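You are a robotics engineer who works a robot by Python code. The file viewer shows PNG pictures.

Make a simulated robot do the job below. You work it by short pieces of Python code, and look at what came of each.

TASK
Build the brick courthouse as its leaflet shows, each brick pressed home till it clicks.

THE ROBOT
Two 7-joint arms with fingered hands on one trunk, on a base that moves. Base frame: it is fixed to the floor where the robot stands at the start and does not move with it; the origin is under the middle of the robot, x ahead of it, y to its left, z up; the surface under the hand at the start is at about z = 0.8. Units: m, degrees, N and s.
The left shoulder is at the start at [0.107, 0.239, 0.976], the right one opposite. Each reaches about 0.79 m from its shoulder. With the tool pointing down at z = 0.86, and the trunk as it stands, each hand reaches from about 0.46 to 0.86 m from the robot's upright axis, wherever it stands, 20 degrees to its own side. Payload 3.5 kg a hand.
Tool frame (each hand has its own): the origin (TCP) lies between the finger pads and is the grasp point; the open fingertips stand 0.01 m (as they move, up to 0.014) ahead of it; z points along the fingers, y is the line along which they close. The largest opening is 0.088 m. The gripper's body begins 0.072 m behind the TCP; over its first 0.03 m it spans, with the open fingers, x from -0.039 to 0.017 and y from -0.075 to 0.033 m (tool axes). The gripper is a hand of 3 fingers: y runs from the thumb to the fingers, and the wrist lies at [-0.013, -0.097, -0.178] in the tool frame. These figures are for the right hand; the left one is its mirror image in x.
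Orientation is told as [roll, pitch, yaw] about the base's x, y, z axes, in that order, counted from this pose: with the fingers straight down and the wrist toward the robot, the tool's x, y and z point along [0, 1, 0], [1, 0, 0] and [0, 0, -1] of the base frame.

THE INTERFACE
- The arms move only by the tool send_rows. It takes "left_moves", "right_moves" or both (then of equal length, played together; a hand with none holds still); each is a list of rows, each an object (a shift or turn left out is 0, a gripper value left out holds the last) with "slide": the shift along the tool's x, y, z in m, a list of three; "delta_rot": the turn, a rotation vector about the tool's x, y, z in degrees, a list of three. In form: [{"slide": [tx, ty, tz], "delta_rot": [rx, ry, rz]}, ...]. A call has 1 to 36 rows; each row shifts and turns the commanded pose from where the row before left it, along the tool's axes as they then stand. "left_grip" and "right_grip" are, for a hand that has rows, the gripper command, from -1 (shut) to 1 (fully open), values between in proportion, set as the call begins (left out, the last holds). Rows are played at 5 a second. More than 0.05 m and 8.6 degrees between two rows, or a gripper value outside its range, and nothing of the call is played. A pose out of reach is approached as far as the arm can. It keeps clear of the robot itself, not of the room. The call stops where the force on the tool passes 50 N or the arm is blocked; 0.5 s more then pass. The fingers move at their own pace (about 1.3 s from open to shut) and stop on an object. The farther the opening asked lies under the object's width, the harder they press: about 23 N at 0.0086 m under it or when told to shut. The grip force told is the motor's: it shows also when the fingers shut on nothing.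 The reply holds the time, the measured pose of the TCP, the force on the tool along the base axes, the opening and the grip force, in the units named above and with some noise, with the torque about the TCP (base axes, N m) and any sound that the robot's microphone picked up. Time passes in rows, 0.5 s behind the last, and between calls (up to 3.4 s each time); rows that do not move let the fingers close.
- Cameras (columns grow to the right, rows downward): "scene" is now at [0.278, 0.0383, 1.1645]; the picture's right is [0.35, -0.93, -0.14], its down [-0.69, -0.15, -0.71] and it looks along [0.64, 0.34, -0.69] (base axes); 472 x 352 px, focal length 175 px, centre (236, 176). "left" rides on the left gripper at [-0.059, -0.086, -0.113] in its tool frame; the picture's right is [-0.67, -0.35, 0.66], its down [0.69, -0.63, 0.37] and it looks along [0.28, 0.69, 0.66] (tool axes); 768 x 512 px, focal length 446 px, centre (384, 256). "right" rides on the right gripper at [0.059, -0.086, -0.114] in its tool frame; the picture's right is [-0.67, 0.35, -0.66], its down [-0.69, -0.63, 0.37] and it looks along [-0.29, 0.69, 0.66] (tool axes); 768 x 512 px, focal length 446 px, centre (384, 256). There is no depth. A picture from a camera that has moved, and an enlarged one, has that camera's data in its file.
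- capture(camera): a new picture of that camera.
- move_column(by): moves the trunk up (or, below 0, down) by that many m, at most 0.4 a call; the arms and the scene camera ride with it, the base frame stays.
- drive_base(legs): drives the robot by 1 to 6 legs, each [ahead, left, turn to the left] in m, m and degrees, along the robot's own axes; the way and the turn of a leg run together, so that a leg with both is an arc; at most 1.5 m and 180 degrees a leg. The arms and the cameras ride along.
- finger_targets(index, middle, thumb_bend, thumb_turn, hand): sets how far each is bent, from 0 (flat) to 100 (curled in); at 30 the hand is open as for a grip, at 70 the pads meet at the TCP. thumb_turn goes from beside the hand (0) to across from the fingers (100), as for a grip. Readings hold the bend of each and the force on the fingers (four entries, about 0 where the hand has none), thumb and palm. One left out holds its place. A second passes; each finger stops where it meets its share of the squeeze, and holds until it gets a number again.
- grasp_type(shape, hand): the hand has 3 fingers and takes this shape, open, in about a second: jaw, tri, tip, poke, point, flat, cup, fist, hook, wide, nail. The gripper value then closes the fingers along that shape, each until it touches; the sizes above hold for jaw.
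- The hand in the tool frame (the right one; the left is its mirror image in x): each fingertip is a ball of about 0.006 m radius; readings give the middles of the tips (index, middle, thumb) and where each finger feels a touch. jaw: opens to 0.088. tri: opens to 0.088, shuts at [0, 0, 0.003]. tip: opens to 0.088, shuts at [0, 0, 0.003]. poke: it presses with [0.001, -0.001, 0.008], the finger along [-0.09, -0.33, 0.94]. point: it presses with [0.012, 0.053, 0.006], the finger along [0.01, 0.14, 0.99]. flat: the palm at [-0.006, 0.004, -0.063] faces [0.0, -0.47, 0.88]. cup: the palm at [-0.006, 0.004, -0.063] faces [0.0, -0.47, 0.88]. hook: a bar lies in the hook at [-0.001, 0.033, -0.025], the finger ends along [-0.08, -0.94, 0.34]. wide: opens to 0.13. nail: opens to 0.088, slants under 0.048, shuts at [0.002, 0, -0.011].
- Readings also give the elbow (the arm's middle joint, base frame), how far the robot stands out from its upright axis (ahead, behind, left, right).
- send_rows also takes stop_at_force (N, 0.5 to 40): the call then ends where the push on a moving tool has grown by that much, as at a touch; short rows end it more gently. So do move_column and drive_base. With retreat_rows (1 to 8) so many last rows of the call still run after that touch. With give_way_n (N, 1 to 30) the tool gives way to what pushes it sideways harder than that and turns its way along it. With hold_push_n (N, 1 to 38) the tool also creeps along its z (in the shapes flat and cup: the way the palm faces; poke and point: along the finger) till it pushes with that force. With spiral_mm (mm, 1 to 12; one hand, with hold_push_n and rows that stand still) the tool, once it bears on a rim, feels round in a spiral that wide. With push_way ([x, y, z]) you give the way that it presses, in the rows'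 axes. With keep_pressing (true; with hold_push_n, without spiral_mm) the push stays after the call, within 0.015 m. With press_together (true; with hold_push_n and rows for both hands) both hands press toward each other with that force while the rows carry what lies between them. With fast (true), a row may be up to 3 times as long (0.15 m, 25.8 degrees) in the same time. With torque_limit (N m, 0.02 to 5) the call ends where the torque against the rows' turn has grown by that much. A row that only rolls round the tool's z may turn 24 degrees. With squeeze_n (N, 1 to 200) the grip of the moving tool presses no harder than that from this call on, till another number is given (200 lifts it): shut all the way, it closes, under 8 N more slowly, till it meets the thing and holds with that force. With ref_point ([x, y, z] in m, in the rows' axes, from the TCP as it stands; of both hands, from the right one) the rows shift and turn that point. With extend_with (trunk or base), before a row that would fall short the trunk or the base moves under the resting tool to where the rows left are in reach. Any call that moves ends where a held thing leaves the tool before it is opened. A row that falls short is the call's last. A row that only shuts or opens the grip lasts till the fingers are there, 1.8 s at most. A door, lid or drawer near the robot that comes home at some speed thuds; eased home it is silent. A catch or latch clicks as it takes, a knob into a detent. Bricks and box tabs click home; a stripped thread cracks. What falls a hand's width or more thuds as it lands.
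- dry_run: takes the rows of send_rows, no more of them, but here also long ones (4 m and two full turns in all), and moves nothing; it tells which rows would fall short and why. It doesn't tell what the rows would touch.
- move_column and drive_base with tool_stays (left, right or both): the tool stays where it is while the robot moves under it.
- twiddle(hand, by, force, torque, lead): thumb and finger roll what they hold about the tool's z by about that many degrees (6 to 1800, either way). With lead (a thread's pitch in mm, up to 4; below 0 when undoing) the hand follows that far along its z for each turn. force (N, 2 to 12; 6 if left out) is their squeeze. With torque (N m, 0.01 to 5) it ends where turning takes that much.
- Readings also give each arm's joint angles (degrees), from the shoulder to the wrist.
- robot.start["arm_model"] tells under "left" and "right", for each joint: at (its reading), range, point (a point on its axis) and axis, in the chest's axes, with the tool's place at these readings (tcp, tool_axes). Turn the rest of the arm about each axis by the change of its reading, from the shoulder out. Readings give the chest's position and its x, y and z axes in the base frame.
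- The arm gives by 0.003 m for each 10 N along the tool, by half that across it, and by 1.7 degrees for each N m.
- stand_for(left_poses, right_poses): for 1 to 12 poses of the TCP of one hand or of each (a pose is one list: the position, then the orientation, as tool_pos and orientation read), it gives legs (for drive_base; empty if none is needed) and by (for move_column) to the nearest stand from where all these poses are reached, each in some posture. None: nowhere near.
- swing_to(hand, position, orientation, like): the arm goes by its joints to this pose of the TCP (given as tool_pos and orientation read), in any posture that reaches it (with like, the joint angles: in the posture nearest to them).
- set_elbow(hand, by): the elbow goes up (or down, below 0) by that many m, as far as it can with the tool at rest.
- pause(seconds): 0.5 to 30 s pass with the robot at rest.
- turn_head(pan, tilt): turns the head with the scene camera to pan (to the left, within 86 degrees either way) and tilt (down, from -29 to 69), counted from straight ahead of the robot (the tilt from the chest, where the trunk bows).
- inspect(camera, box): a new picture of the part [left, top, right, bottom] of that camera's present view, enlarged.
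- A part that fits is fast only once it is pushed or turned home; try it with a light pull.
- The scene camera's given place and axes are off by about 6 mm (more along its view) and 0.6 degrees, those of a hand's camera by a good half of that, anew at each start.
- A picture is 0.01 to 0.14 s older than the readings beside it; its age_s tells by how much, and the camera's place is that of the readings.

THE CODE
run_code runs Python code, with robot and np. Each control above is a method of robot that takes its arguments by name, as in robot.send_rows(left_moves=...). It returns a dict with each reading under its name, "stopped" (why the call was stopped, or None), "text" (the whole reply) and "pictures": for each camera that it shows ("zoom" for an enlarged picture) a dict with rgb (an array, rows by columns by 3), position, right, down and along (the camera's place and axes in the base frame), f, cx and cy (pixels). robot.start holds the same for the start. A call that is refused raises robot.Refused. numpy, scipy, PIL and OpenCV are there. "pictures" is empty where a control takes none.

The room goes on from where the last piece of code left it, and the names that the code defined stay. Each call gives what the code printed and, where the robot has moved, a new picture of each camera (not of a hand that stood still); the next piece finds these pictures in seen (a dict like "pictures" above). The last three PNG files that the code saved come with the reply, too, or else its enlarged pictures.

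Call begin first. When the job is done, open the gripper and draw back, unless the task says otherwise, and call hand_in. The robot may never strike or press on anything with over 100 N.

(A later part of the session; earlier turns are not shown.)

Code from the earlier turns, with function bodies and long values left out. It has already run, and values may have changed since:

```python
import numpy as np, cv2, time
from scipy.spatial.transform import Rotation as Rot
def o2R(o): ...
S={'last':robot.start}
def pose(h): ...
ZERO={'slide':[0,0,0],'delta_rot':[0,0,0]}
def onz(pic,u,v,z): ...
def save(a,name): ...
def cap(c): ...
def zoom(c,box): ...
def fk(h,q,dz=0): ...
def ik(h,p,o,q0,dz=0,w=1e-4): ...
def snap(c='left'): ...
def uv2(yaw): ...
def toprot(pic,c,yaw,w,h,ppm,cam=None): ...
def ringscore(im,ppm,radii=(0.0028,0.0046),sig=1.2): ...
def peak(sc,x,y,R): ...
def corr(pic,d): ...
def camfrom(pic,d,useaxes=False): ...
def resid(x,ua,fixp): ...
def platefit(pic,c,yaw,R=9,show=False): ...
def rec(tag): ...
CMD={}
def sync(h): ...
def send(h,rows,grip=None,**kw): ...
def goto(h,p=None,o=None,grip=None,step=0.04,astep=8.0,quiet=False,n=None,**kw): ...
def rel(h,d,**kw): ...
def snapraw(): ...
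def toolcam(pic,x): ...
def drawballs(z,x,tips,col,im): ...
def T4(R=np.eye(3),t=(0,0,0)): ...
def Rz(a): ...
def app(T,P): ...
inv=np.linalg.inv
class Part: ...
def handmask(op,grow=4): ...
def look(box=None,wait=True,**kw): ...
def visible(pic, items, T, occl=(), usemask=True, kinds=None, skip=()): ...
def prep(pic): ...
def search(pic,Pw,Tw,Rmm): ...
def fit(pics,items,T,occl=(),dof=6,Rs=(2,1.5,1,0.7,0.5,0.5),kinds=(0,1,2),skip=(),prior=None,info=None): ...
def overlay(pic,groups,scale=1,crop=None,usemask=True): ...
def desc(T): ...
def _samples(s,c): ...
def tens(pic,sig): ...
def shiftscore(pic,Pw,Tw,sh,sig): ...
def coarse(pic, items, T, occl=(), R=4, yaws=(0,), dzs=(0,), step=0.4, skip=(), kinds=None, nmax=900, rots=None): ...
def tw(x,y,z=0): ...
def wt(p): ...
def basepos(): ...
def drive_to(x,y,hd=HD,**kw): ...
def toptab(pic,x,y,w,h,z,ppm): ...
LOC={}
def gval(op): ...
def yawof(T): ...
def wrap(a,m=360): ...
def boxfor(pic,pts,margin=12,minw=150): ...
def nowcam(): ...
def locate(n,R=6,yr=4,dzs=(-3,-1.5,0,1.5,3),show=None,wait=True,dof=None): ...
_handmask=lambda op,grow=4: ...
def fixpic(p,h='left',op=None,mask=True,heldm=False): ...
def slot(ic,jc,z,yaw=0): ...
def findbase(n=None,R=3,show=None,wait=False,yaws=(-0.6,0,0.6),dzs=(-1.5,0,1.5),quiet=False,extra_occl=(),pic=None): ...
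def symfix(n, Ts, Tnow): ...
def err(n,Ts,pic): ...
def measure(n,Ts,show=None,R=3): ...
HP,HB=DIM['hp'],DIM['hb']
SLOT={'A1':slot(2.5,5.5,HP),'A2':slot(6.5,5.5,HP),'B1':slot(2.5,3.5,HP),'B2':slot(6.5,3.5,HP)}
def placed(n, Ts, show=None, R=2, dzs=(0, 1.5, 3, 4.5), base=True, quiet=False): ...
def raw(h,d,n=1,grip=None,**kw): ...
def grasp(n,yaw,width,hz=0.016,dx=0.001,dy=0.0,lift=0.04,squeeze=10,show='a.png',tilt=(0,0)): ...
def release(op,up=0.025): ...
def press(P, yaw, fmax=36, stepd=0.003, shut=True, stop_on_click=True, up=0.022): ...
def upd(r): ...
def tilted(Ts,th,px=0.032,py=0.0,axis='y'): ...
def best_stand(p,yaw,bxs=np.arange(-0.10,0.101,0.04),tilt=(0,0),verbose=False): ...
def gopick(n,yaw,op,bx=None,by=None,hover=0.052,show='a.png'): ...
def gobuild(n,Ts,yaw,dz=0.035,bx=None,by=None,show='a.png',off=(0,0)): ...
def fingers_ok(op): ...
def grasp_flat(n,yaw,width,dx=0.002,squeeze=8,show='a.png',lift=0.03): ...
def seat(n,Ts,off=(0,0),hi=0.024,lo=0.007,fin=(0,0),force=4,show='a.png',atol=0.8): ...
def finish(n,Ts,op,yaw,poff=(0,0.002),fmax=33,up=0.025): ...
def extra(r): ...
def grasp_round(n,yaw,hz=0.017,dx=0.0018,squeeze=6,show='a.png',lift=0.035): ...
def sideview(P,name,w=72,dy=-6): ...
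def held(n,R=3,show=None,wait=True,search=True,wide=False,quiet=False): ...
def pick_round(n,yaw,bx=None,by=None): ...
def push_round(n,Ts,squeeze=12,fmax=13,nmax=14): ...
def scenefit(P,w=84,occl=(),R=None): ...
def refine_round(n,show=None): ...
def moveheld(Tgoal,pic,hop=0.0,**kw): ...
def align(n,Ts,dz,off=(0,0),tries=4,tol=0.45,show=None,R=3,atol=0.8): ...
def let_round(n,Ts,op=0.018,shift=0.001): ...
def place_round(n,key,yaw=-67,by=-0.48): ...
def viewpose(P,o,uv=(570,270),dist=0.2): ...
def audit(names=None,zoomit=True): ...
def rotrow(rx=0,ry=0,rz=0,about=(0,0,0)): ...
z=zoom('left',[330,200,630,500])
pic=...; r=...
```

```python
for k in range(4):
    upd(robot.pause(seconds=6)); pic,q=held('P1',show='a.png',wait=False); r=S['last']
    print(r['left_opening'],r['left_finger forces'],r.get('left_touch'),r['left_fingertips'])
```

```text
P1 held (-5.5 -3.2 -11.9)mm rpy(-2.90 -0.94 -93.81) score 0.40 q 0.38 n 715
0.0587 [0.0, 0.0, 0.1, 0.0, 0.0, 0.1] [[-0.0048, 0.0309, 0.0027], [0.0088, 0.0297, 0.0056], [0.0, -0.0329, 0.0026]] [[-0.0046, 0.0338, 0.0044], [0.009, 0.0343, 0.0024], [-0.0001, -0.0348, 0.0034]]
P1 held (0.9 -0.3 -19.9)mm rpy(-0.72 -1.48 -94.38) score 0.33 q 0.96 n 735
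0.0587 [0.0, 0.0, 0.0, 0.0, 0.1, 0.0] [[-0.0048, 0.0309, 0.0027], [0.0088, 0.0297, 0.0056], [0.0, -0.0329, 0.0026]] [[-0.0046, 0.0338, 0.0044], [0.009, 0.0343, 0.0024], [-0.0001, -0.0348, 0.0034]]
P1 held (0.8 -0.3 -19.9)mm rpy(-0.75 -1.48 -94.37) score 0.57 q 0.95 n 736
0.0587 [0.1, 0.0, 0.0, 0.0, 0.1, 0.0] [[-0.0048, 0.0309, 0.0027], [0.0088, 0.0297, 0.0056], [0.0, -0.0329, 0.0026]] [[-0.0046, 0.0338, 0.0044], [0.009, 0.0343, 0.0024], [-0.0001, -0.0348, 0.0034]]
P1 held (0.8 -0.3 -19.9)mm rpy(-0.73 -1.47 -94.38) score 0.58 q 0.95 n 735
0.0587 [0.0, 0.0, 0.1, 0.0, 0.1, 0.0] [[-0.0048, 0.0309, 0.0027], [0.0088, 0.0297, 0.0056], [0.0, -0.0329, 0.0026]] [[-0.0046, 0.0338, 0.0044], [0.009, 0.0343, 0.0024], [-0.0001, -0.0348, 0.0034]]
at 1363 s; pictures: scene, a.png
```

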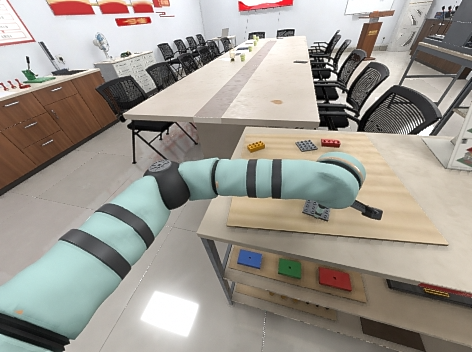

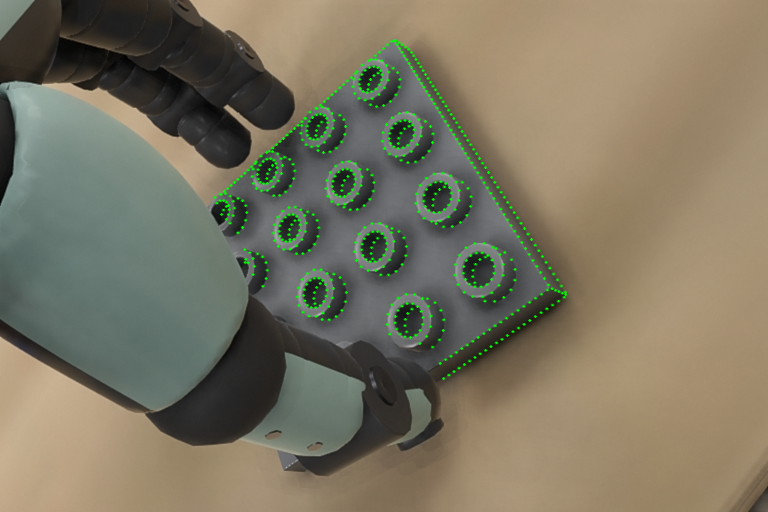

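```python
pic=look(); LOC['P1']=pic['Tt']@S['H']; T=LOC['P1']; LOC['P1']=T4(Rz(yawof(T)),T[:3,3])
rel('left',[0,0,0.02],step=0.01,quiet=True); send('left',[ZERO]*2,gval(0.074))
goto('left',np.r_[CMD['left'][0][:2],0.85],[0,0,5],quiet=True)
pic,q=locate('P1'); print(wt(LOC['P1'][:3,3]))
sc=cap('scene')
for uv in [(226,226),(449,245),(246,131),(405,135)]:
    print(uv,wt(onz(sc,*uv,0.8075)).round(3))
rp=cap('right'); save(rp['rgb'],'b.png')
print(wt(onz(rp,266,447,0.8075)),wt(onz(rp,400,152,0.8075)))
goto('left',np.r_[CMD['left'][0][:2],0.90],[0,0,5],quiet=True)
save(cap('left')['rgb'],'a.png')
```

```text
>> ['stopped in row 2 (left hand): the held thing left the tool; the commanded pose is now the measured one']
P1 at (409.3 422.3 807.7)mm rpy(0.00 0.00 -85.37) score 0.59 q 0.93
[0.5198 0.2751]
(226, 226) [0.421 0.506]
(449, 245) [0.477 0.014]
(246, 131) [0.922 0.562]
(405, 135) [ 0.958 -0.074]
[0.475  0.0137] [0.9713 0.073 ]
at 1367 s; pictures: scene, left, b.png, a.png
```

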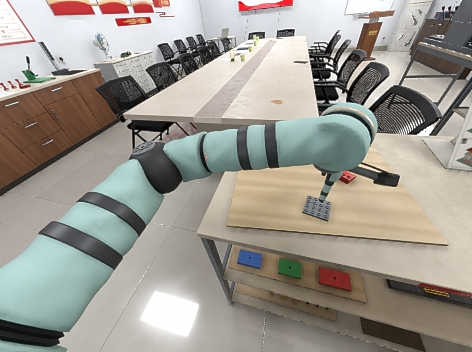

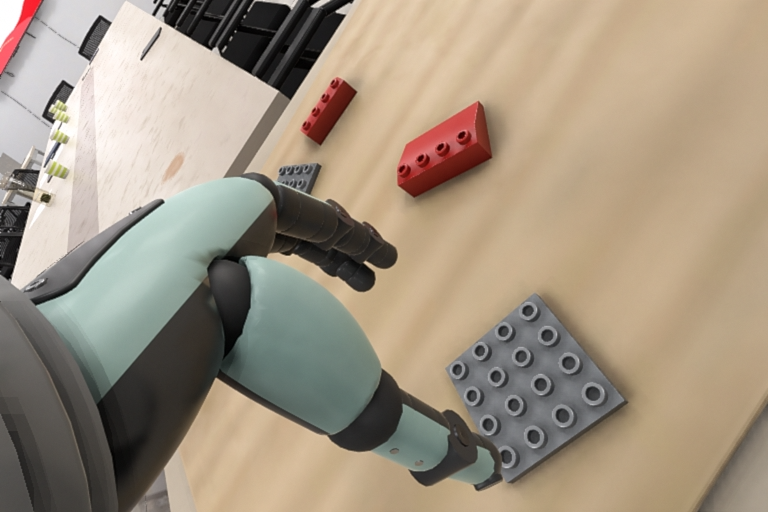

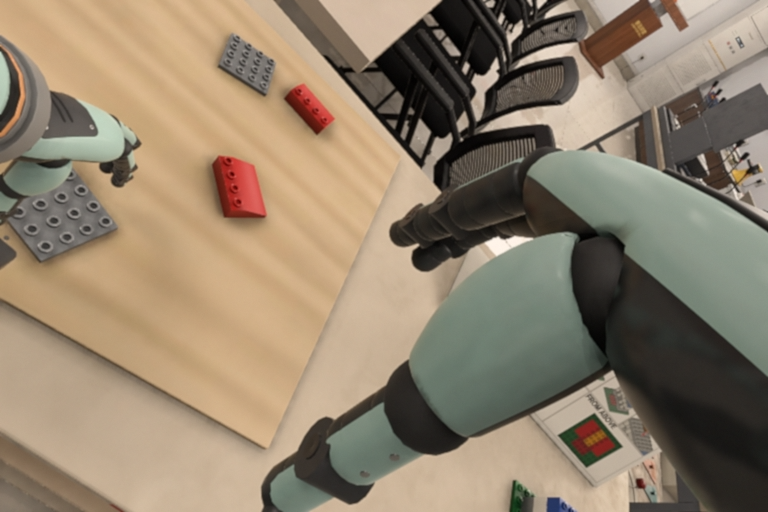

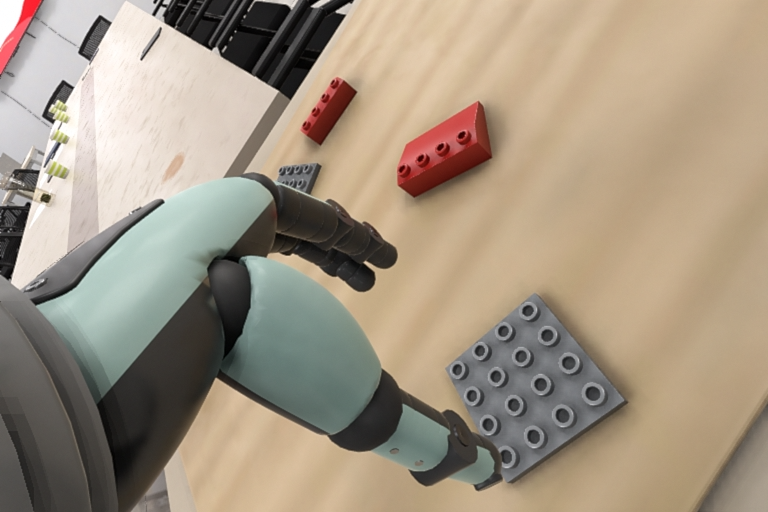

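```python
print(best_stand(tw(0.49,0.03,0.82),-20,verbose=True), best_stand(tw(0.52,0.275,0.82),5,verbose=True))
b=basepos(); goto('left',tw(b[0]+0.57,b[1]+0.1,0.95),[0,0,-10],quiet=True)
drive_to(-0.07,0.03)
r=goto('left',tw(0.49,0.03,0.86),[0,0,-20.4]); print(r['left_joint angles'])
pic=look(); save(pic['rgb'],'a.png')
```

```text
[(37, np.float64(-0.1), np.float64(0.11), array([ 94.,  29., -63.,  87.,  79., -80.,  63.])), (36, np.float64(-0.06), np.float64(0.11), array([ 95.,  31., -66.,  97.,  78., -83.,  73.])), (36, np.float64(-0.1), np.float64(0.03), array([ 89.,  42., -61.,  97.,  82., -78.,  59.]))]
[(38, np.float64(-0.06), np.float64(0.36), array([100.,  26., -71.,  89.,  78., -95., 101.])), (38, np.float64(-0.1), np.float64(0.28), array([ 95.,  37., -66.,  91.,  77., -90.,  89.])), (36, np.float64(-0.02), np.float64(0.36), array([103.,  28., -74.,  98.,  80., -98., 111.]))]
(np.float64(-0.1), np.float64(0.11)) (np.float64(-0.060000000000000005), np.float64(0.35500000000000004))
base at [-0.077  0.026 18.7  ] None []
left t 1372.9 pos [0.4578, 0.1795, 0.8597] ori [0.1, -0.1, -20.1] F [0.8, 0.0, 0.9] M [-0.01, -0.01, -0.02] open 0.076 gf 0.1 stopped None
[88.9, 43.1, -54.0, 106.2, 86.2, -90.1, 66.8]
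at 1373 s; pictures: scene, right, left, a.png
```

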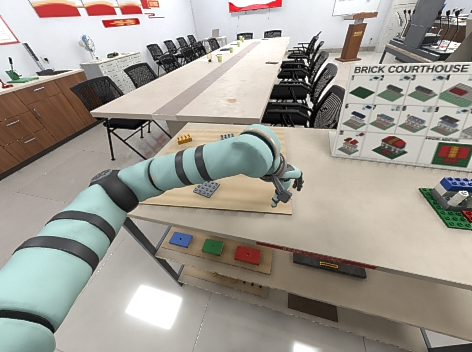

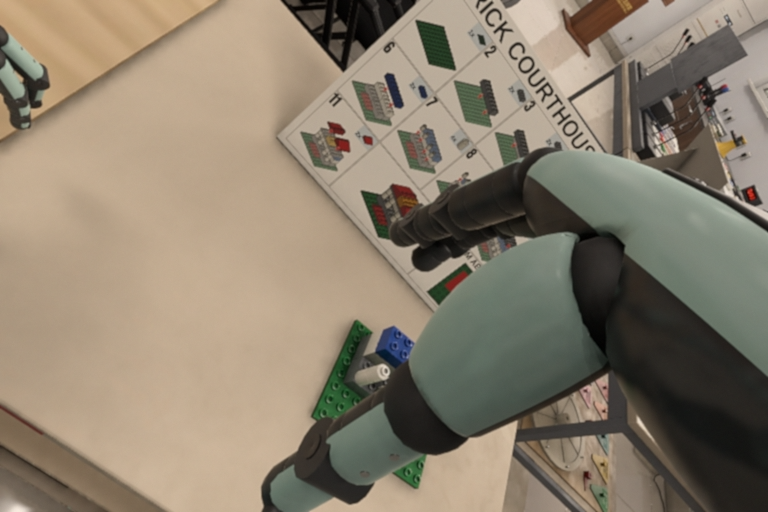

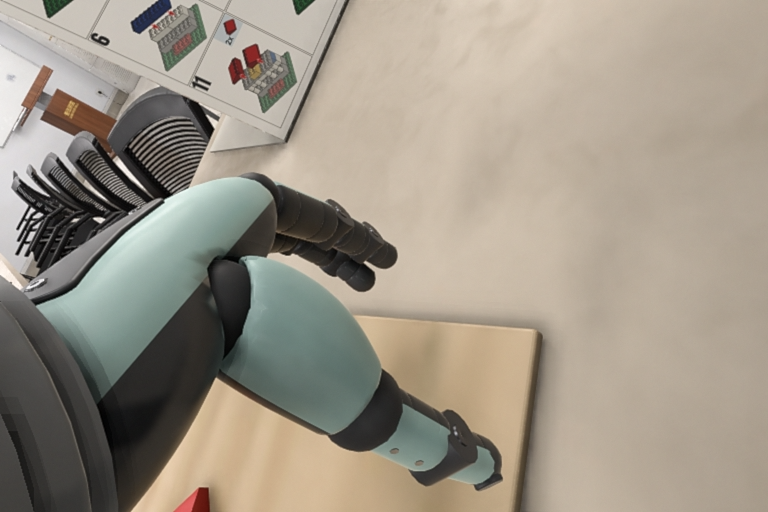

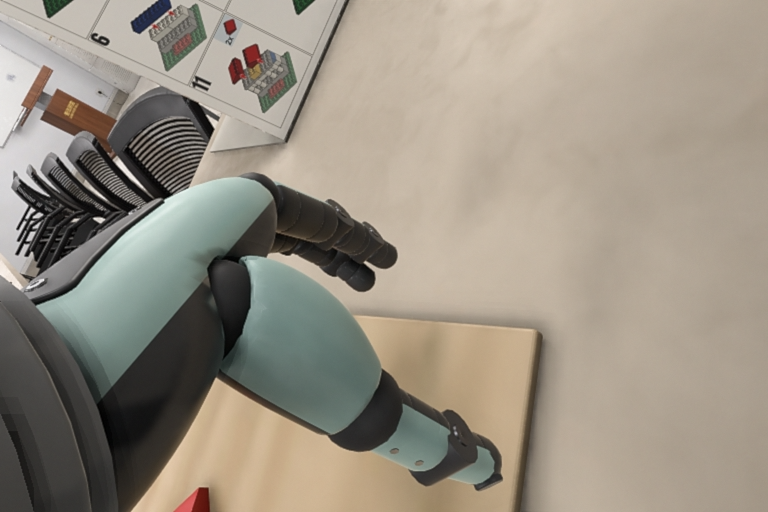

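```python
C=onz(pic,538.5,330,0.8075); A=onz(pic,357,316,0.8075); B=onz(pic,516,511,0.8075)
ua=(A-C)/np.linalg.norm(A-C); ub=(B-C)/np.linalg.norm(B-C); UD=(ua+ub)/np.linalg.norm(ua+ub); CORNER=C
YC=np.degrees(np.arctan2(UD[1],UD[0]))-90
print(C,wt(C),np.degrees(np.arccos(ua@ub)),YC)
goto('left',np.r_[CMD['left'][0][:2],0.89],quiet=True)
T=LOC['P1']; yaw=wrap(yawof(T),90)
goto('left',np.r_[T[:2,3],0.89],[0,0,yaw],quiet=True)
r=goto('left',np.r_[T[:2,3],0.848],[0,0,yaw],grip=gval(0.072)); print(r['left_joint angles'])
print(fingers_ok(0.072)); pic,q=locate('P1',R=8,show='a.png')
```

```text
[0.446  0.1546 0.8075] [0.4719 0.0092] 90.32880124292032 -19.98838076052587
left t 1377.3 pos [0.4092, 0.4213, 0.8476] ori [0.1, 0.2, 4.5] F [0.1, 0.1, -0.2] M [0.03, -0.03, 0.0] open 0.0742 gf 0.0 stopped None
[70.7, 75.2, -43.1, 111.6, 87.8, -80.5, 63.4]
True
P1 at (408.3 422.9 808.5)mm rpy(0.00 0.00 -85.26) score 0.60 q 0.94
at 1378 s; pictures: scene, left, a.png
```

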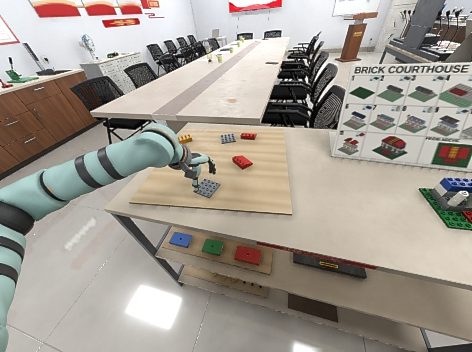

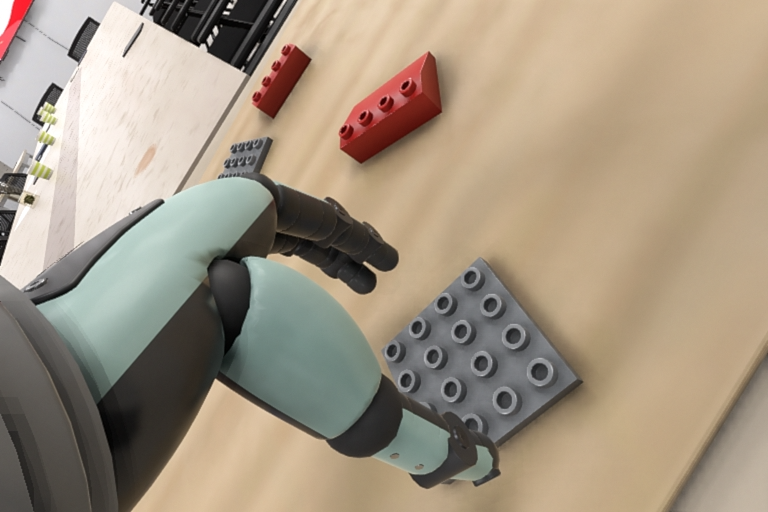

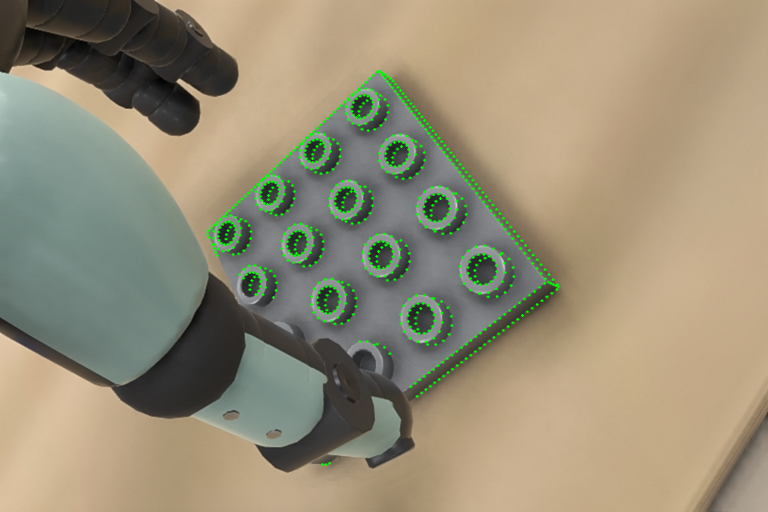

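```python
def touch_board(n,yaw,dx=0.002,pitch=-0.7,F1=1.2):
    T=LOC[n]; R=o2R([0,0,yaw])@Rot.from_euler('x',pitch,degrees=True).as_matrix(); p=T[:3,3]-R[:,0]*dx
    goto('left',np.r_[p[:2],max(CMD['left'][0][2],p[2]+0.03)],R,quiet=True)
    goto('left',p+[0,0,0.0135],R,step=0.008,quiet=True)
    F0=upd(robot.pause(seconds=0.5))['left_mean force'][2]
    for k in range(9):
        raw('left',[0,0,-0.001]); r=upd(robot.pause(seconds=0.5)); F=r['left_mean force'][2]-F0
        print(round((CMD['left'][0][2]-T[2,3])*1000,1),round(F,1),r['left_finger forces'],end='; ')
        if F>F1: break
    print(); return r
def state():
    r=upd(robot.pause(seconds=0.5)); print('op',r['left_opening'],'F',r['left_mean force'],'ff',r['left_finger forces'],'touch',r.get('left_touch'),'tips',r['left_fingertips']); return r
touch_board('P1',wrap(yawof(LOC['P1']),90))
raw('left',[0,0,0.0007])
r=send('left',[ZERO]*4,gval(0.058),squeeze_n=3); state()
S['H']=inv(T4(pose('left')[1],CMD['left'][0]))@LOC['P1']
pic,q=held('P1')
p0=CMD['left'][0].copy(); pw=CORNER+UD*0.08; pw[2]=p0[2]; Rw=Rz(YC-wrap(yawof(LOC['P1']),90))@CMD['left'][1]
mid=p0+(pw-p0)*0.3; Rm=Rz(0.3*(YC-wrap(yawof(LOC['P1']),90)))@CMD['left'][1]
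r=goto('left',mid,Rm,step=0.01,stop_at_force=4); state(); pic,q=held('P1',show='a.png'); print(desc(pic['Tt']@S['H']))
```

```text
12.5 0.0 [0.0, 0.0, 0.0, 0.1, 0.0, 0.0]; 11.5 -0.0 [0.0, 0.1, 0.0, 0.0, 0.1, 0.1]; 10.5 0.0 [0.0, 0.1, 0.1, 0.0, 0.0, 0.0]; 9.5 0.5 [0.0, 0.9, 0.0, 0.0, 0.0, 0.0]; 8.5 0.8 [0.1, 0.7, 0.0, 0.0, 0.0, 0.0]; 7.5 3.6 [0.0, 3.1, 0.1, 0.0, 0.5, 0.0]; 
op 0.0576 F [-0.39, 0.43, 4.05] ff [2.8, 2.7, 0.0, 0.0, 4.0, 0.1] touch [[-0.0048, 0.031, 0.0023], [0.0078, 0.037, 0.0091], [-0.0011, -0.0346, 0.0044]] tips [[-0.0047, 0.0346, 0.0024], [0.0106, 0.0374, 0.0032], [-0.0001, -0.0368, 0.002]]
P1 held (-1.0 2.8 -9.8)mm rpy(-0.56 0.11 -91.04) score 0.55 q 0.95 n 665
left t 1391.8 pos [0.4291, 0.3638, 0.8174] ori [0.2, -0.7, -2.4] F [-1.1, 1.2, 2.7] M [0.04, 0.02, 0.01] open 0.0575 gf 0.7 stopped None
op 0.0574 F [0.24, 0.67, 1.56] ff [1.7, 1.4, 0.0, 0.0, 2.8, 0.0] touch [[-0.0047, 0.031, 0.0043], [0.0075, 0.0348, 0.008], [-0.0013, -0.0337, 0.0039]] tips [[-0.0047, 0.0359, 0.0031], [0.0088, 0.0377, 0.0033], [-0.0001, -0.0368, 0.002]]
P1 held (-1.0 2.8 -9.5)mm rpy(-0.70 -0.13 -90.43) score 0.52 q 0.96 n 664
(427.1 366.4 807.2)mm rpy(0.06 0.03 -92.88)
at 1393 s; pictures: scene, left, a.png
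```

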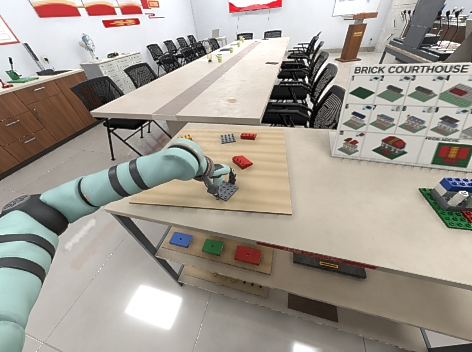

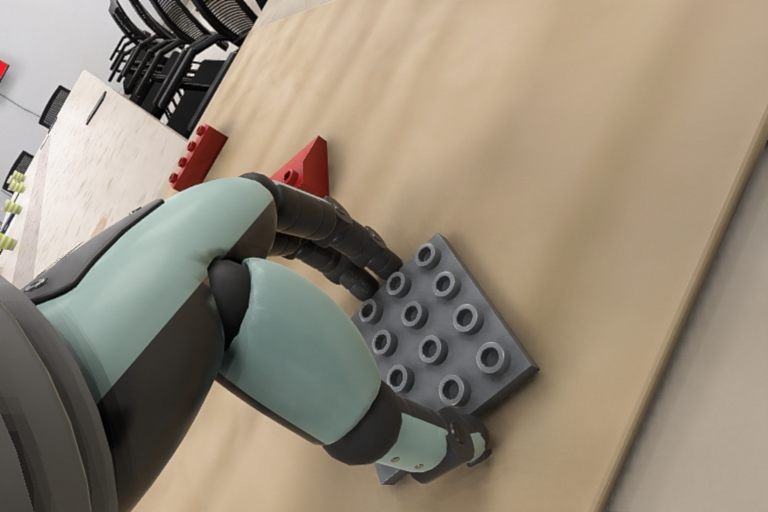

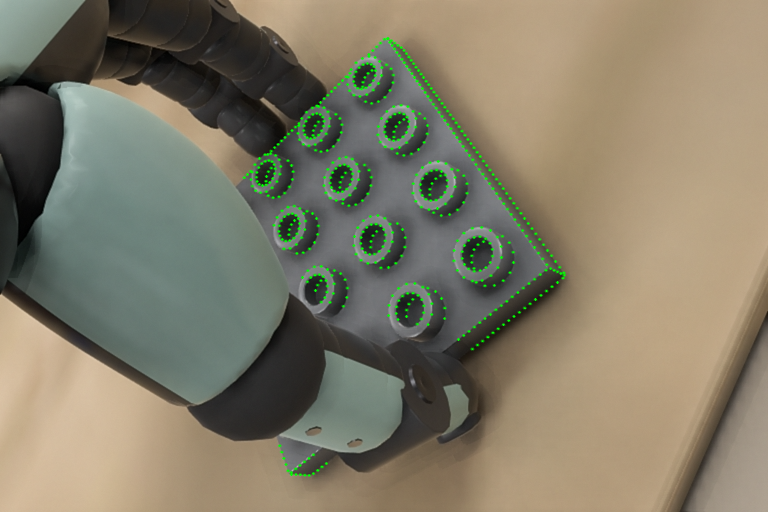

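```python
raw('left',[0,0,0.0005]); pw[2]=CMD['left'][0][2]
r=goto('left',pw,Rw,step=0.01,stop_at_force=4); state(); pic,q=held('P1'); T=pic['Tt']@S['H']; print(desc(T))
if not r['stopped'] and q>0.8:
    goal=CORNER+UD*0.03; d=goal-T[:3,3]; d[2]=0
    r=goto('left',CMD['left'][0]+d,step=0.01,stop_at_force=4); state(); pic,q=held('P1',show='a.png'); T=pic['Tt']@S['H']; print(desc(T))
```

```text
left t 1399.2 pos [0.4745, 0.228, 0.8179] ori [0.3, -0.4, -19.6] F [-0.1, 0.4, 2.2] M [0.03, -0.08, 0.02] open 0.0574 gf 0.5 stopped None
op 0.0574 F [-0.11, 0.16, 1.9] ff [1.5, 1.7, 0.0, 0.1, 2.1, 0.1] touch [[-0.0052, 0.0309, 0.0034], [0.0086, 0.0353, 0.0072], [0.0012, -0.032, 0.0033]] tips [[-0.0047, 0.0359, 0.0031], [0.0088, 0.0377, 0.0033], [0.0007, -0.0373, 0.002]]
P1 held (-1.0 3.3 -9.6)mm rpy(-0.46 -0.22 -91.30) score 0.53 q 0.95 n 663
(473.6 233.2 807.6)mm rpy(0.06 0.07 -110.90)
left t 1402.8 pos [0.4565, 0.1783, 0.8163] ori [0.3, -0.4, -20.0] F [0.4, 0.3, 1.0] M [0.03, -0.01, -0.03] open 0.0574 gf 0.7 stopped None
op 0.0574 F [-0.22, -0.06, 0.93] ff [1.5, 0.4, 0.0, 0.1, 2.2, 0.0] touch [[-0.0055, 0.0309, 0.0032], [0.0101, 0.0325, 0.0046], [0.0015, -0.0319, 0.003]] tips [[-0.0047, 0.0359, 0.0031], [0.0088, 0.0377, 0.0033], [0.0007, -0.0373, 0.002]]
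P1 held (-1.1 3.5 -9.4)mm rpy(-0.38 0.08 -91.30) score 0.51 q 0.90 n 659
(456.3 183.0 807.8)mm rpy(0.15 0.31 -111.37)
at 1404 s; pictures: scene, left, a.png
```

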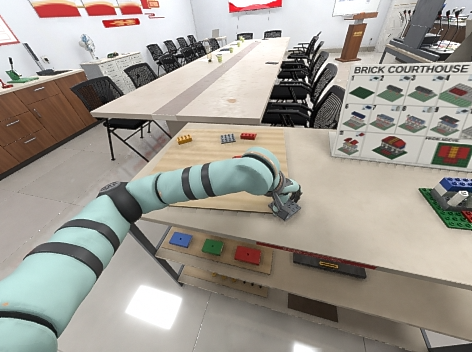

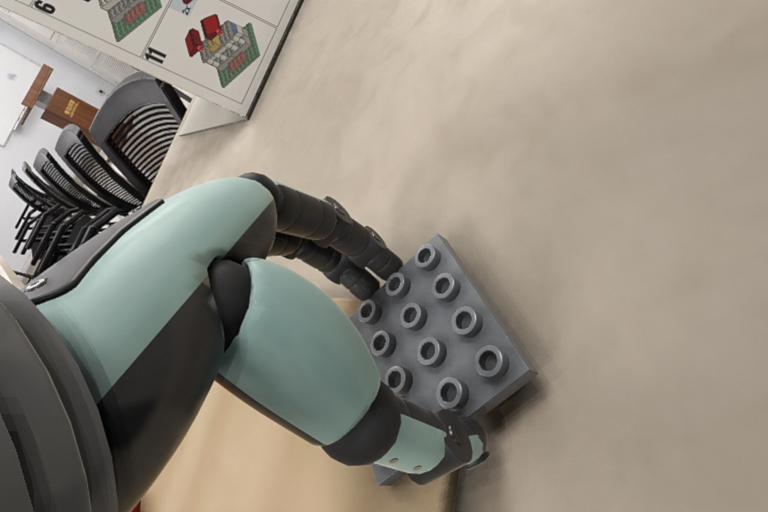

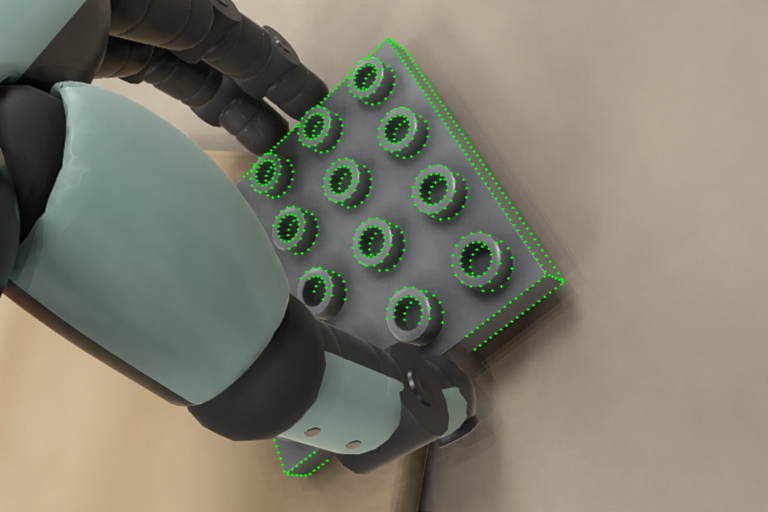

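```python
goal=CORNER+UD*0.021; d=goal-T[:3,3]; d[2]=0
r=goto('left',CMD['left'][0]+d,step=0.005,stop_at_force=4,quiet=True)
r=send('left',[ZERO]*4,gval(0.072)); state()
pic,q=held('P1'); T=pic['Tt']@S['H']; print(desc(T)); LOC['P1']=T4(Rz(yawof(T)),T[:3,3])
def deep_grip(n,yaw,dx=0.002,hz=0.0058,squeeze=9):
    T=LOC[n]; R=o2R([0,0,yaw]); p=T[:3,3]-R[:,0]*dx
    goto('left',np.r_[p[:2],CMD['left'][0][2]],R,quiet=True)
    r=goto('left',p+[0,0,hz],R,step=0.002,stop_at_force=2.5,quiet=True); state()
    if r['stopped']: return False
    r=send('left',[ZERO]*3,gval(0.060),squeeze_n=4); r=send('left',[ZERO]*3,gval(0.048),squeeze_n=5); r=send('left',[ZERO]*3,-1,squeeze_n=7); r=send('left',[ZERO]*3,-1,squeeze_n=squeeze); state()
    S['H']=inv(T4(pose('left')[1],CMD['left'][0]))@T; held(n)
    raw('left',[0,0,0.007],n=3); state(); pic,q=held(n,show='a.png'); print(desc(pic['Tt']@S['H'])); return True
deep_grip('P1',wrap(yawof(T),90))
```

```text
op 0.0697 F [-0.05, -0.15, -0.14] ff [0.1, 0.1, 0.0, 0.0, 0.0, 0.0] touch None tips [[-0.0046, 0.042, 0.0024], [0.0094, 0.0428, 0.0035], [-0.0001, -0.0432, 0.0014]]
P1 held (-0.8 3.2 -8.5)mm rpy(-0.40 -0.02 -91.31) score 0.51 q 0.88 n 671
(453.2 173.9 808.7)mm rpy(0.17 0.31 -111.33)
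op 0.0697 F [0.14, -0.08, 0.11] ff [0.0, 0.0, 0.0, 0.0, 0.1, 0.1] touch None tips [[-0.0046, 0.042, 0.0024], [0.0094, 0.0428, 0.0035], [-0.0001, -0.0432, 0.0014]]
op 0.0612 F [-0.4, 0.23, 0.32] ff [5.5, 3.1, 0.0, 0.0, 8.4, 0.0] touch [[-0.0049, 0.0312, 0.0034], [0.0094, 0.0319, 0.0047], [-0.0002, -0.0328, 0.0032]] tips [[-0.005, 0.0339, 0.003], [0.0102, 0.0346, 0.0035], [0.0001, -0.0377, 0.0029]]
P1 held (-1.6 2.5 -6.3)mm rpy(0.45 0.85 -90.14) score 0.44 q 0.90 n 675
op 0.0612 F [-0.22, 0.08, -0.12] ff [5.5, 3.1, 0.0, 0.1, 8.4, 0.0] touch [[-0.0047, 0.031, 0.003], [0.0102, 0.0307, 0.0036], [-0.0001, -0.0328, 0.0029]] tips [[-0.005, 0.0339, 0.003], [0.0102, 0.0346, 0.0035], [0.0001, -0.0377, 0.0029]]
P1 held (-1.6 2.3 -6.6)mm rpy(0.69 -0.67 -89.92) score 0.47 q 0.89 n 680
(451.8 174.8 814.9)mm rpy(0.86 -0.75 -110.96)
at 1416 s; pictures: scene, left, a.png
```

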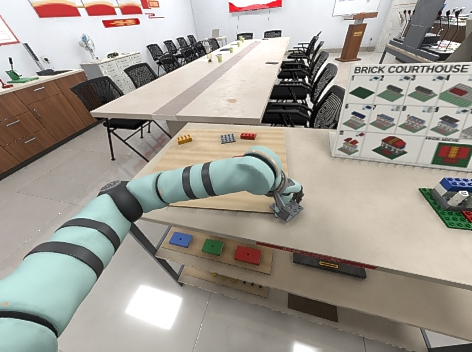

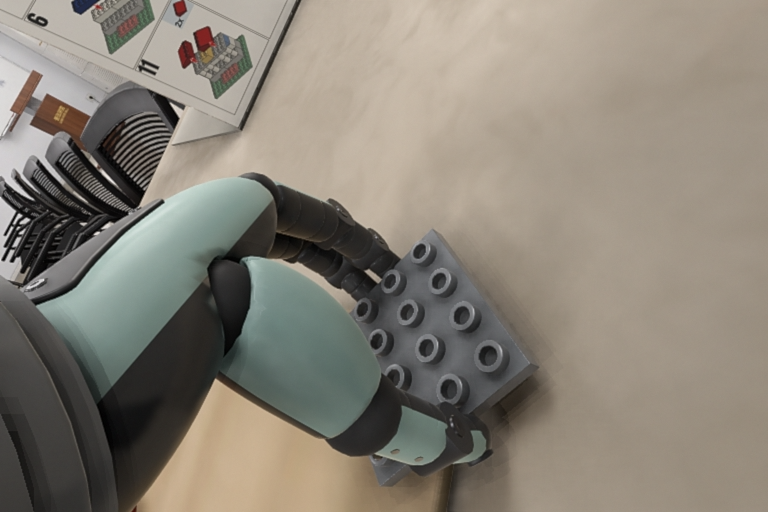

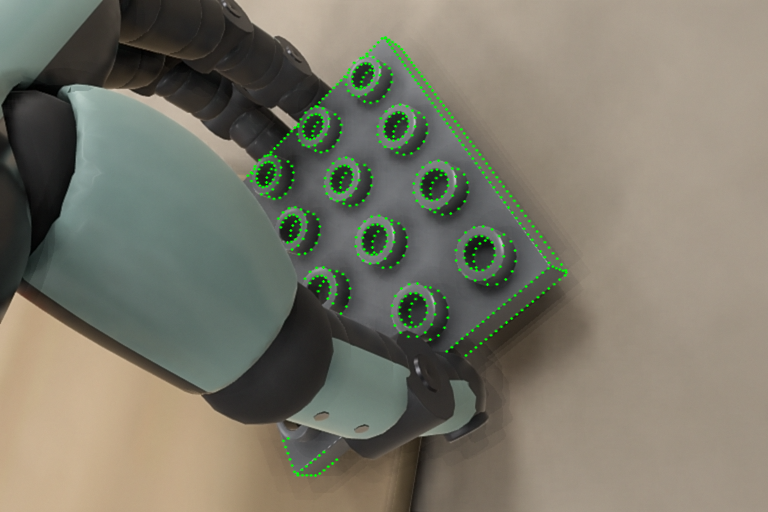

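```python
for k in range(3):
    upd(robot.pause(seconds=5)); pic,q=held('P1',wait=False); state()
```

```text
P1 held (-1.7 2.3 -6.5)mm rpy(0.65 -0.65 -89.91) score 0.50 q 0.89 n 679
op 0.0612 F [-0.2, 0.21, -0.28] ff [5.5, 2.9, 0.0, 0.0, 8.4, 0.0] touch [[-0.0054, 0.0304, 0.003], [0.01, 0.0306, 0.0039], [-0.0001, -0.0336, 0.0026]] tips [[-0.005, 0.0339, 0.003], [0.0102, 0.0346, 0.0035], [0.0001, -0.0377, 0.0029]]
P1 held (-1.9 2.4 -5.8)mm rpy(0.68 -1.56 -90.11) score 0.47 q 0.89 n 649
op 0.0569 F [-0.15, -0.07, 0.12] ff [6.0, 3.1, 0.1, 0.0, 8.8, 0.1] touch [[-0.006, 0.0301, 0.0035], [0.0095, 0.0302, 0.0031], [-0.0002, -0.0328, 0.0021]] tips [[-0.006, 0.0343, 0.003], [0.0105, 0.0348, 0.0032], [-0.0002, -0.0367, 0.0021]]
P1 held (-1.5 2.3 -5.9)mm rpy(0.66 -0.86 -90.25) score 0.48 q 0.90 n 654
op 0.0572 F [-0.09, 0.15, -0.01] ff [5.8, 2.8, 0.1, 0.0, 8.6, 0.0] touch [[-0.0047, 0.0313, 0.0029], [0.0088, 0.0297, 0.0034], [-0.0004, -0.0324, 0.0017]] tips [[-0.0052, 0.0342, 0.0033], [0.0083, 0.0344, 0.0033], [-0.0002, -0.0367, 0.0021]]
at 1433 s; pictures: scene, left, 2284_zoom.png, 2287_zoom.png, 2290_zoom.png
```

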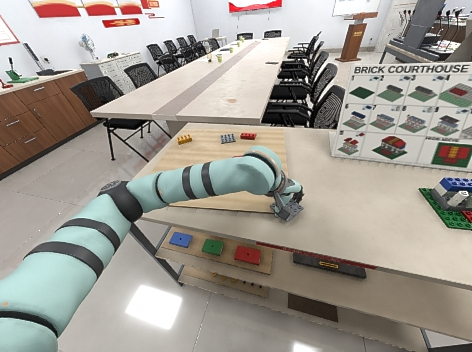

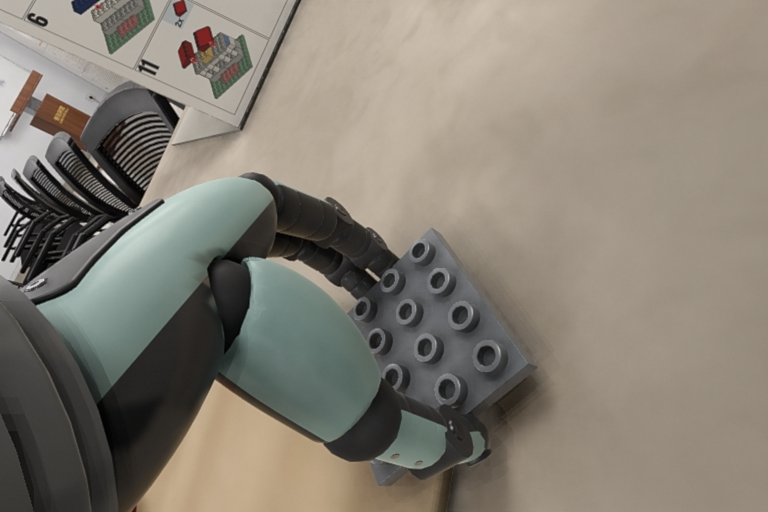

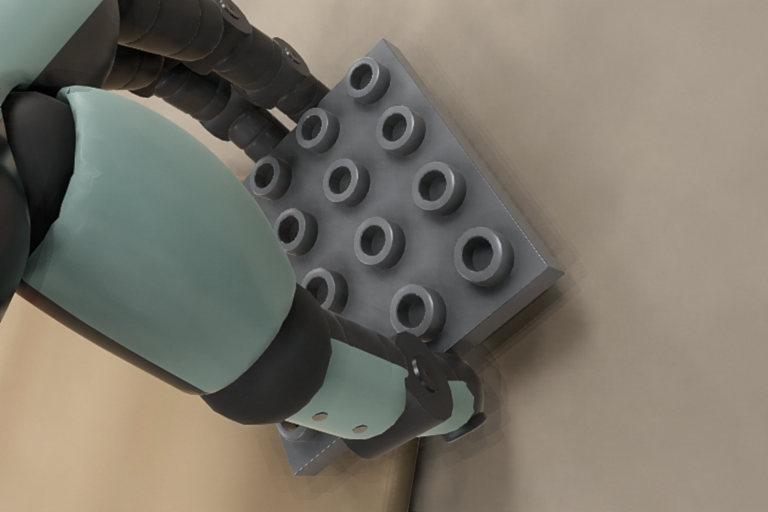

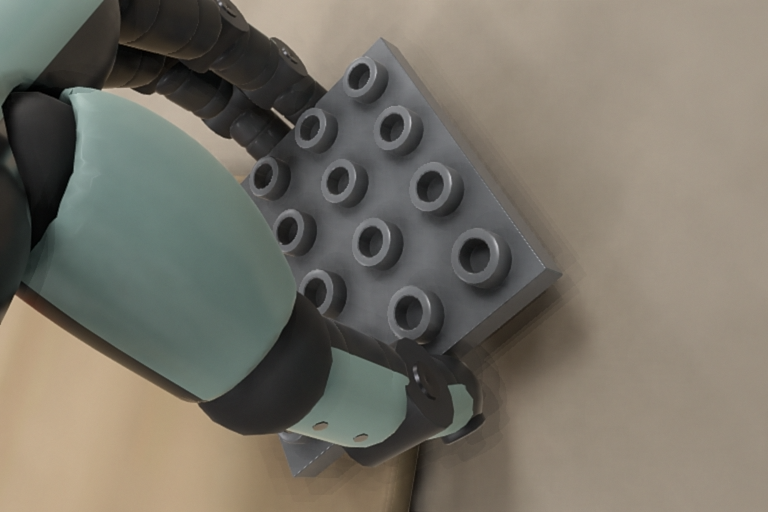

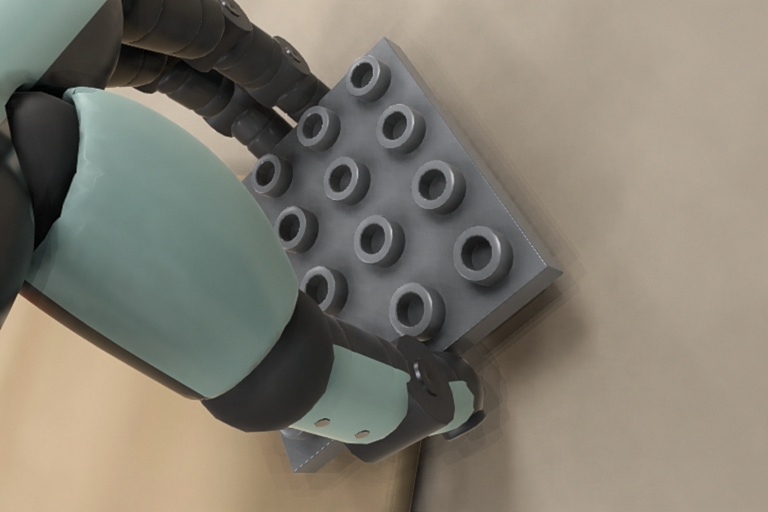

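```python
H0=S['H'].copy()
for k in range(2):
    upd(robot.pause(seconds=6)); pic,q=held('P1',wait=False); state()
if q>0.8 and np.linalg.norm(S['H'][:3,3]-H0[:3,3])<0.001:
    SLOT['P1']=slot(2.5,4.5,HP+3*HB); SLOT['P2']=slot(6.5,4.5,HP+3*HB)
    goto('left',np.r_[CMD['left'][0][:2],0.85],step=0.01,quiet=True)
    b=basepos(); goto('left',tw(b[0]+0.57,b[1]+0.09,0.85),[0,0,22.3],step=0.02,astep=5,quiet=True); held('P1'); state()
    print(wt((S['TB']@SLOT['P1'])[:3,3]), best_stand((S['TB']@SLOT['P1'])[:3,3]+[0,0,0.01],22.3,verbose=True))
```

```text
P1 held (-1.7 2.3 -5.9)mm rpy(0.80 -0.16 -90.04) score 0.47 q 0.90 n 656
op 0.0575 F [-0.31, 0.06, 0.1] ff [5.2, 3.2, 0.1, 0.1, 8.4, 0.0] touch [[-0.0048, 0.0305, 0.0033], [0.008, 0.0322, 0.0031], [0.0006, -0.0328, 0.0019]] tips [[-0.0052, 0.0342, 0.0033], [0.0083, 0.0344, 0.0033], [-0.0002, -0.0367, 0.0021]]
P1 held (-1.6 2.5 -5.9)mm rpy(0.74 -0.80 -89.72) score 0.47 q 0.89 n 651
op 0.058 F [-0.1, -0.08, -0.23] ff [5.4, 3.2, 0.0, 0.0, 8.7, 0.0] touch [[-0.0041, 0.031, 0.0026], [0.0078, 0.0315, 0.0036], [0.0009, -0.0324, 0.0022]] tips [[-0.0052, 0.0342, 0.0033], [0.0088, 0.0351, 0.0031], [0.0007, -0.0371, 0.0016]]
P1 held (-1.6 2.3 -6.0)mm rpy(0.67 -1.96 -90.06) score 0.50 q 0.91 n 673
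op 0.0579 F [0.2, 0.18, -0.27] ff [5.4, 3.1, 0.1, 0.0, 8.5, 0.1] touch [[-0.0047, 0.032, 0.0034], [0.0093, 0.0307, 0.0029], [0.0001, -0.0331, 0.0018]] tips [[-0.0052, 0.0342, 0.0033], [0.0088, 0.0351, 0.0031], [0.0002, -0.0374, 0.0029]]
[(38, np.float64(0.02), np.float64(-0.31), array([ 117.,   26.,  -81.,   88.,   95., -104.,  126.])), (38, np.float64(-0.06), np.float64(-0.47), array([103.,  47., -70.,  92.,  87., -96., 102.])), (37, np.float64(-0.02), np.float64(-0.39), array([ 110.,   38.,  -77.,   93.,   91., -101.,  116.]))]
[ 0.5939 -0.3882] (np.float64(0.01999999999999999), np.float64(-0.30823298985458764))
at 1450 s; pictures: scene, left, 2294_zoom.png, 2297_zoom.png, 2302_zoom.png
```

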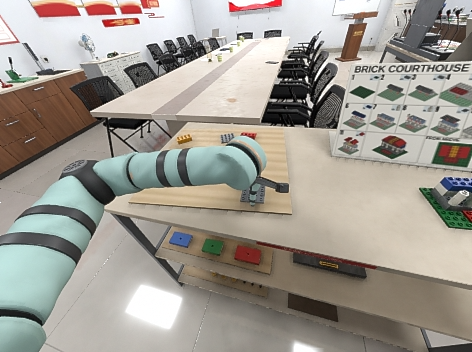

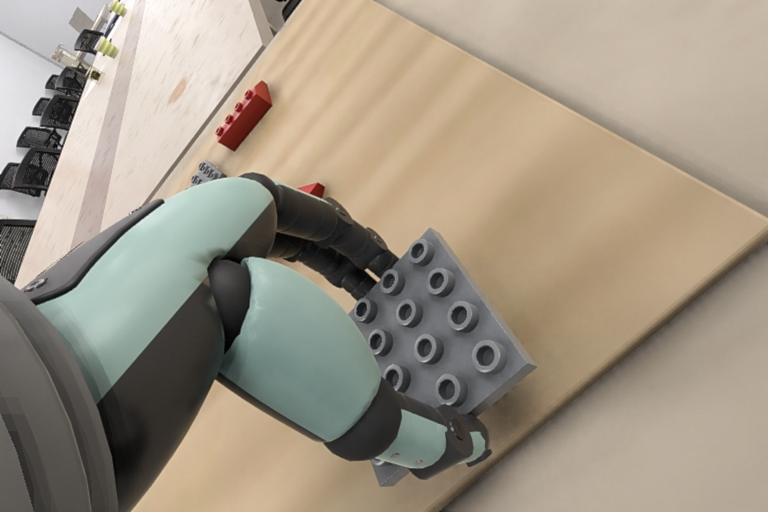

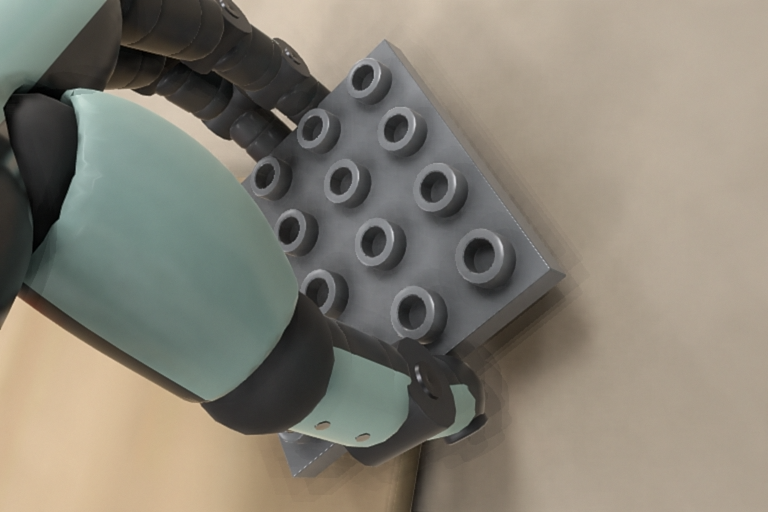

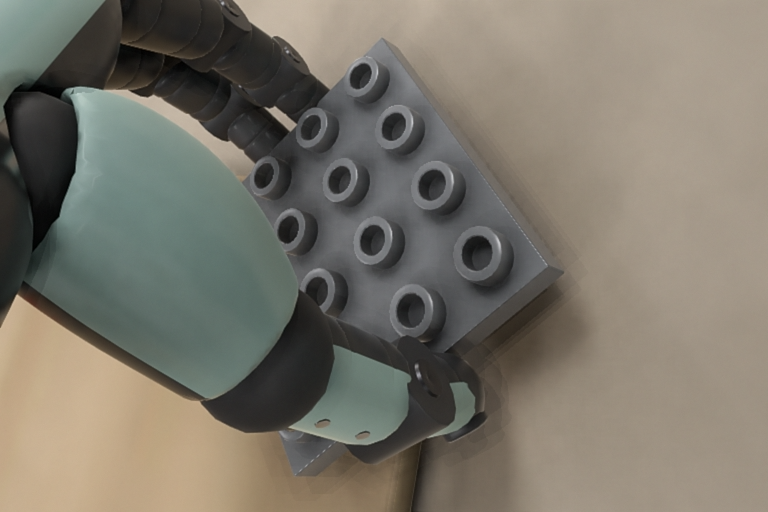

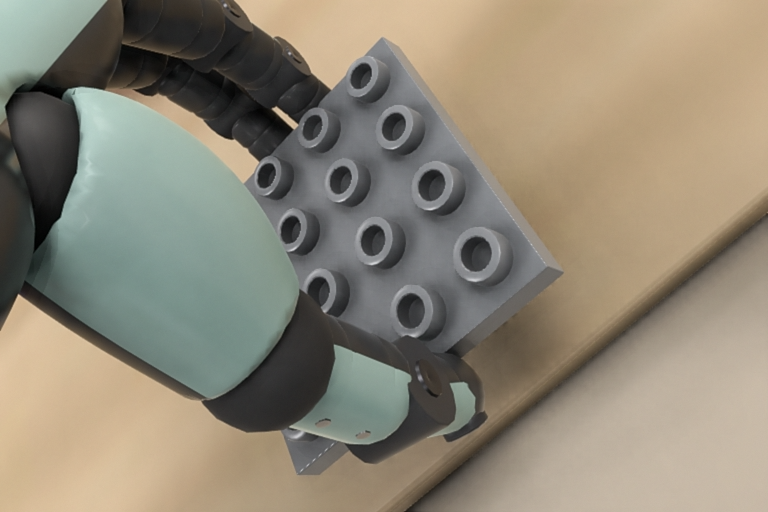

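```python
S['zc']=0.91
gobuild('P1',SLOT['P1'],22.3,dz=0.032,bx=-0.03,by=-0.49)
state()
```

```text
base at [-0.026 -0.501 18.4  ] None []
left t 1457.6 pos [0.6886, -0.1883, 0.9012] ori [0.0, 0.1, 22.0] F [-0.3, -0.7, -0.4] M [0.01, -0.01, -0.01] open 0.0581 gf 9.2 stopped None
[96.7, 51.3, -57.7, 100.7, 91.5, -109.7, 105.7] [0.3918, -0.0111, 1.0249]
P1 held (-1.7 1.8 -5.9)mm rpy(0.72 -1.21 -89.52) score 0.54 q 0.95 n 660
base (682.1 -222.6 800.8)mm rpy(-0.04 -0.17 -67.63) score 0.65 q 0.81 n 1513
(array([-0.3057,  0.4665, 31.3272]), array([ 0.7797, -1.1956,  0.121 ]))
op 0.0581 F [0.04, -0.16, -0.04] ff [5.9, 2.6, 0.1, 0.0, 8.5, 0.0] touch [[-0.006, 0.0305, 0.0028], [0.0091, 0.0308, 0.0033], [-0.001, -0.0332, 0.0029]] tips [[-0.0052, 0.0333, 0.0026], [0.0095, 0.0352, 0.0028], [-0.0007, -0.0371, 0.0035]]
at 1459 s; pictures: scene, right, left, a.png
```

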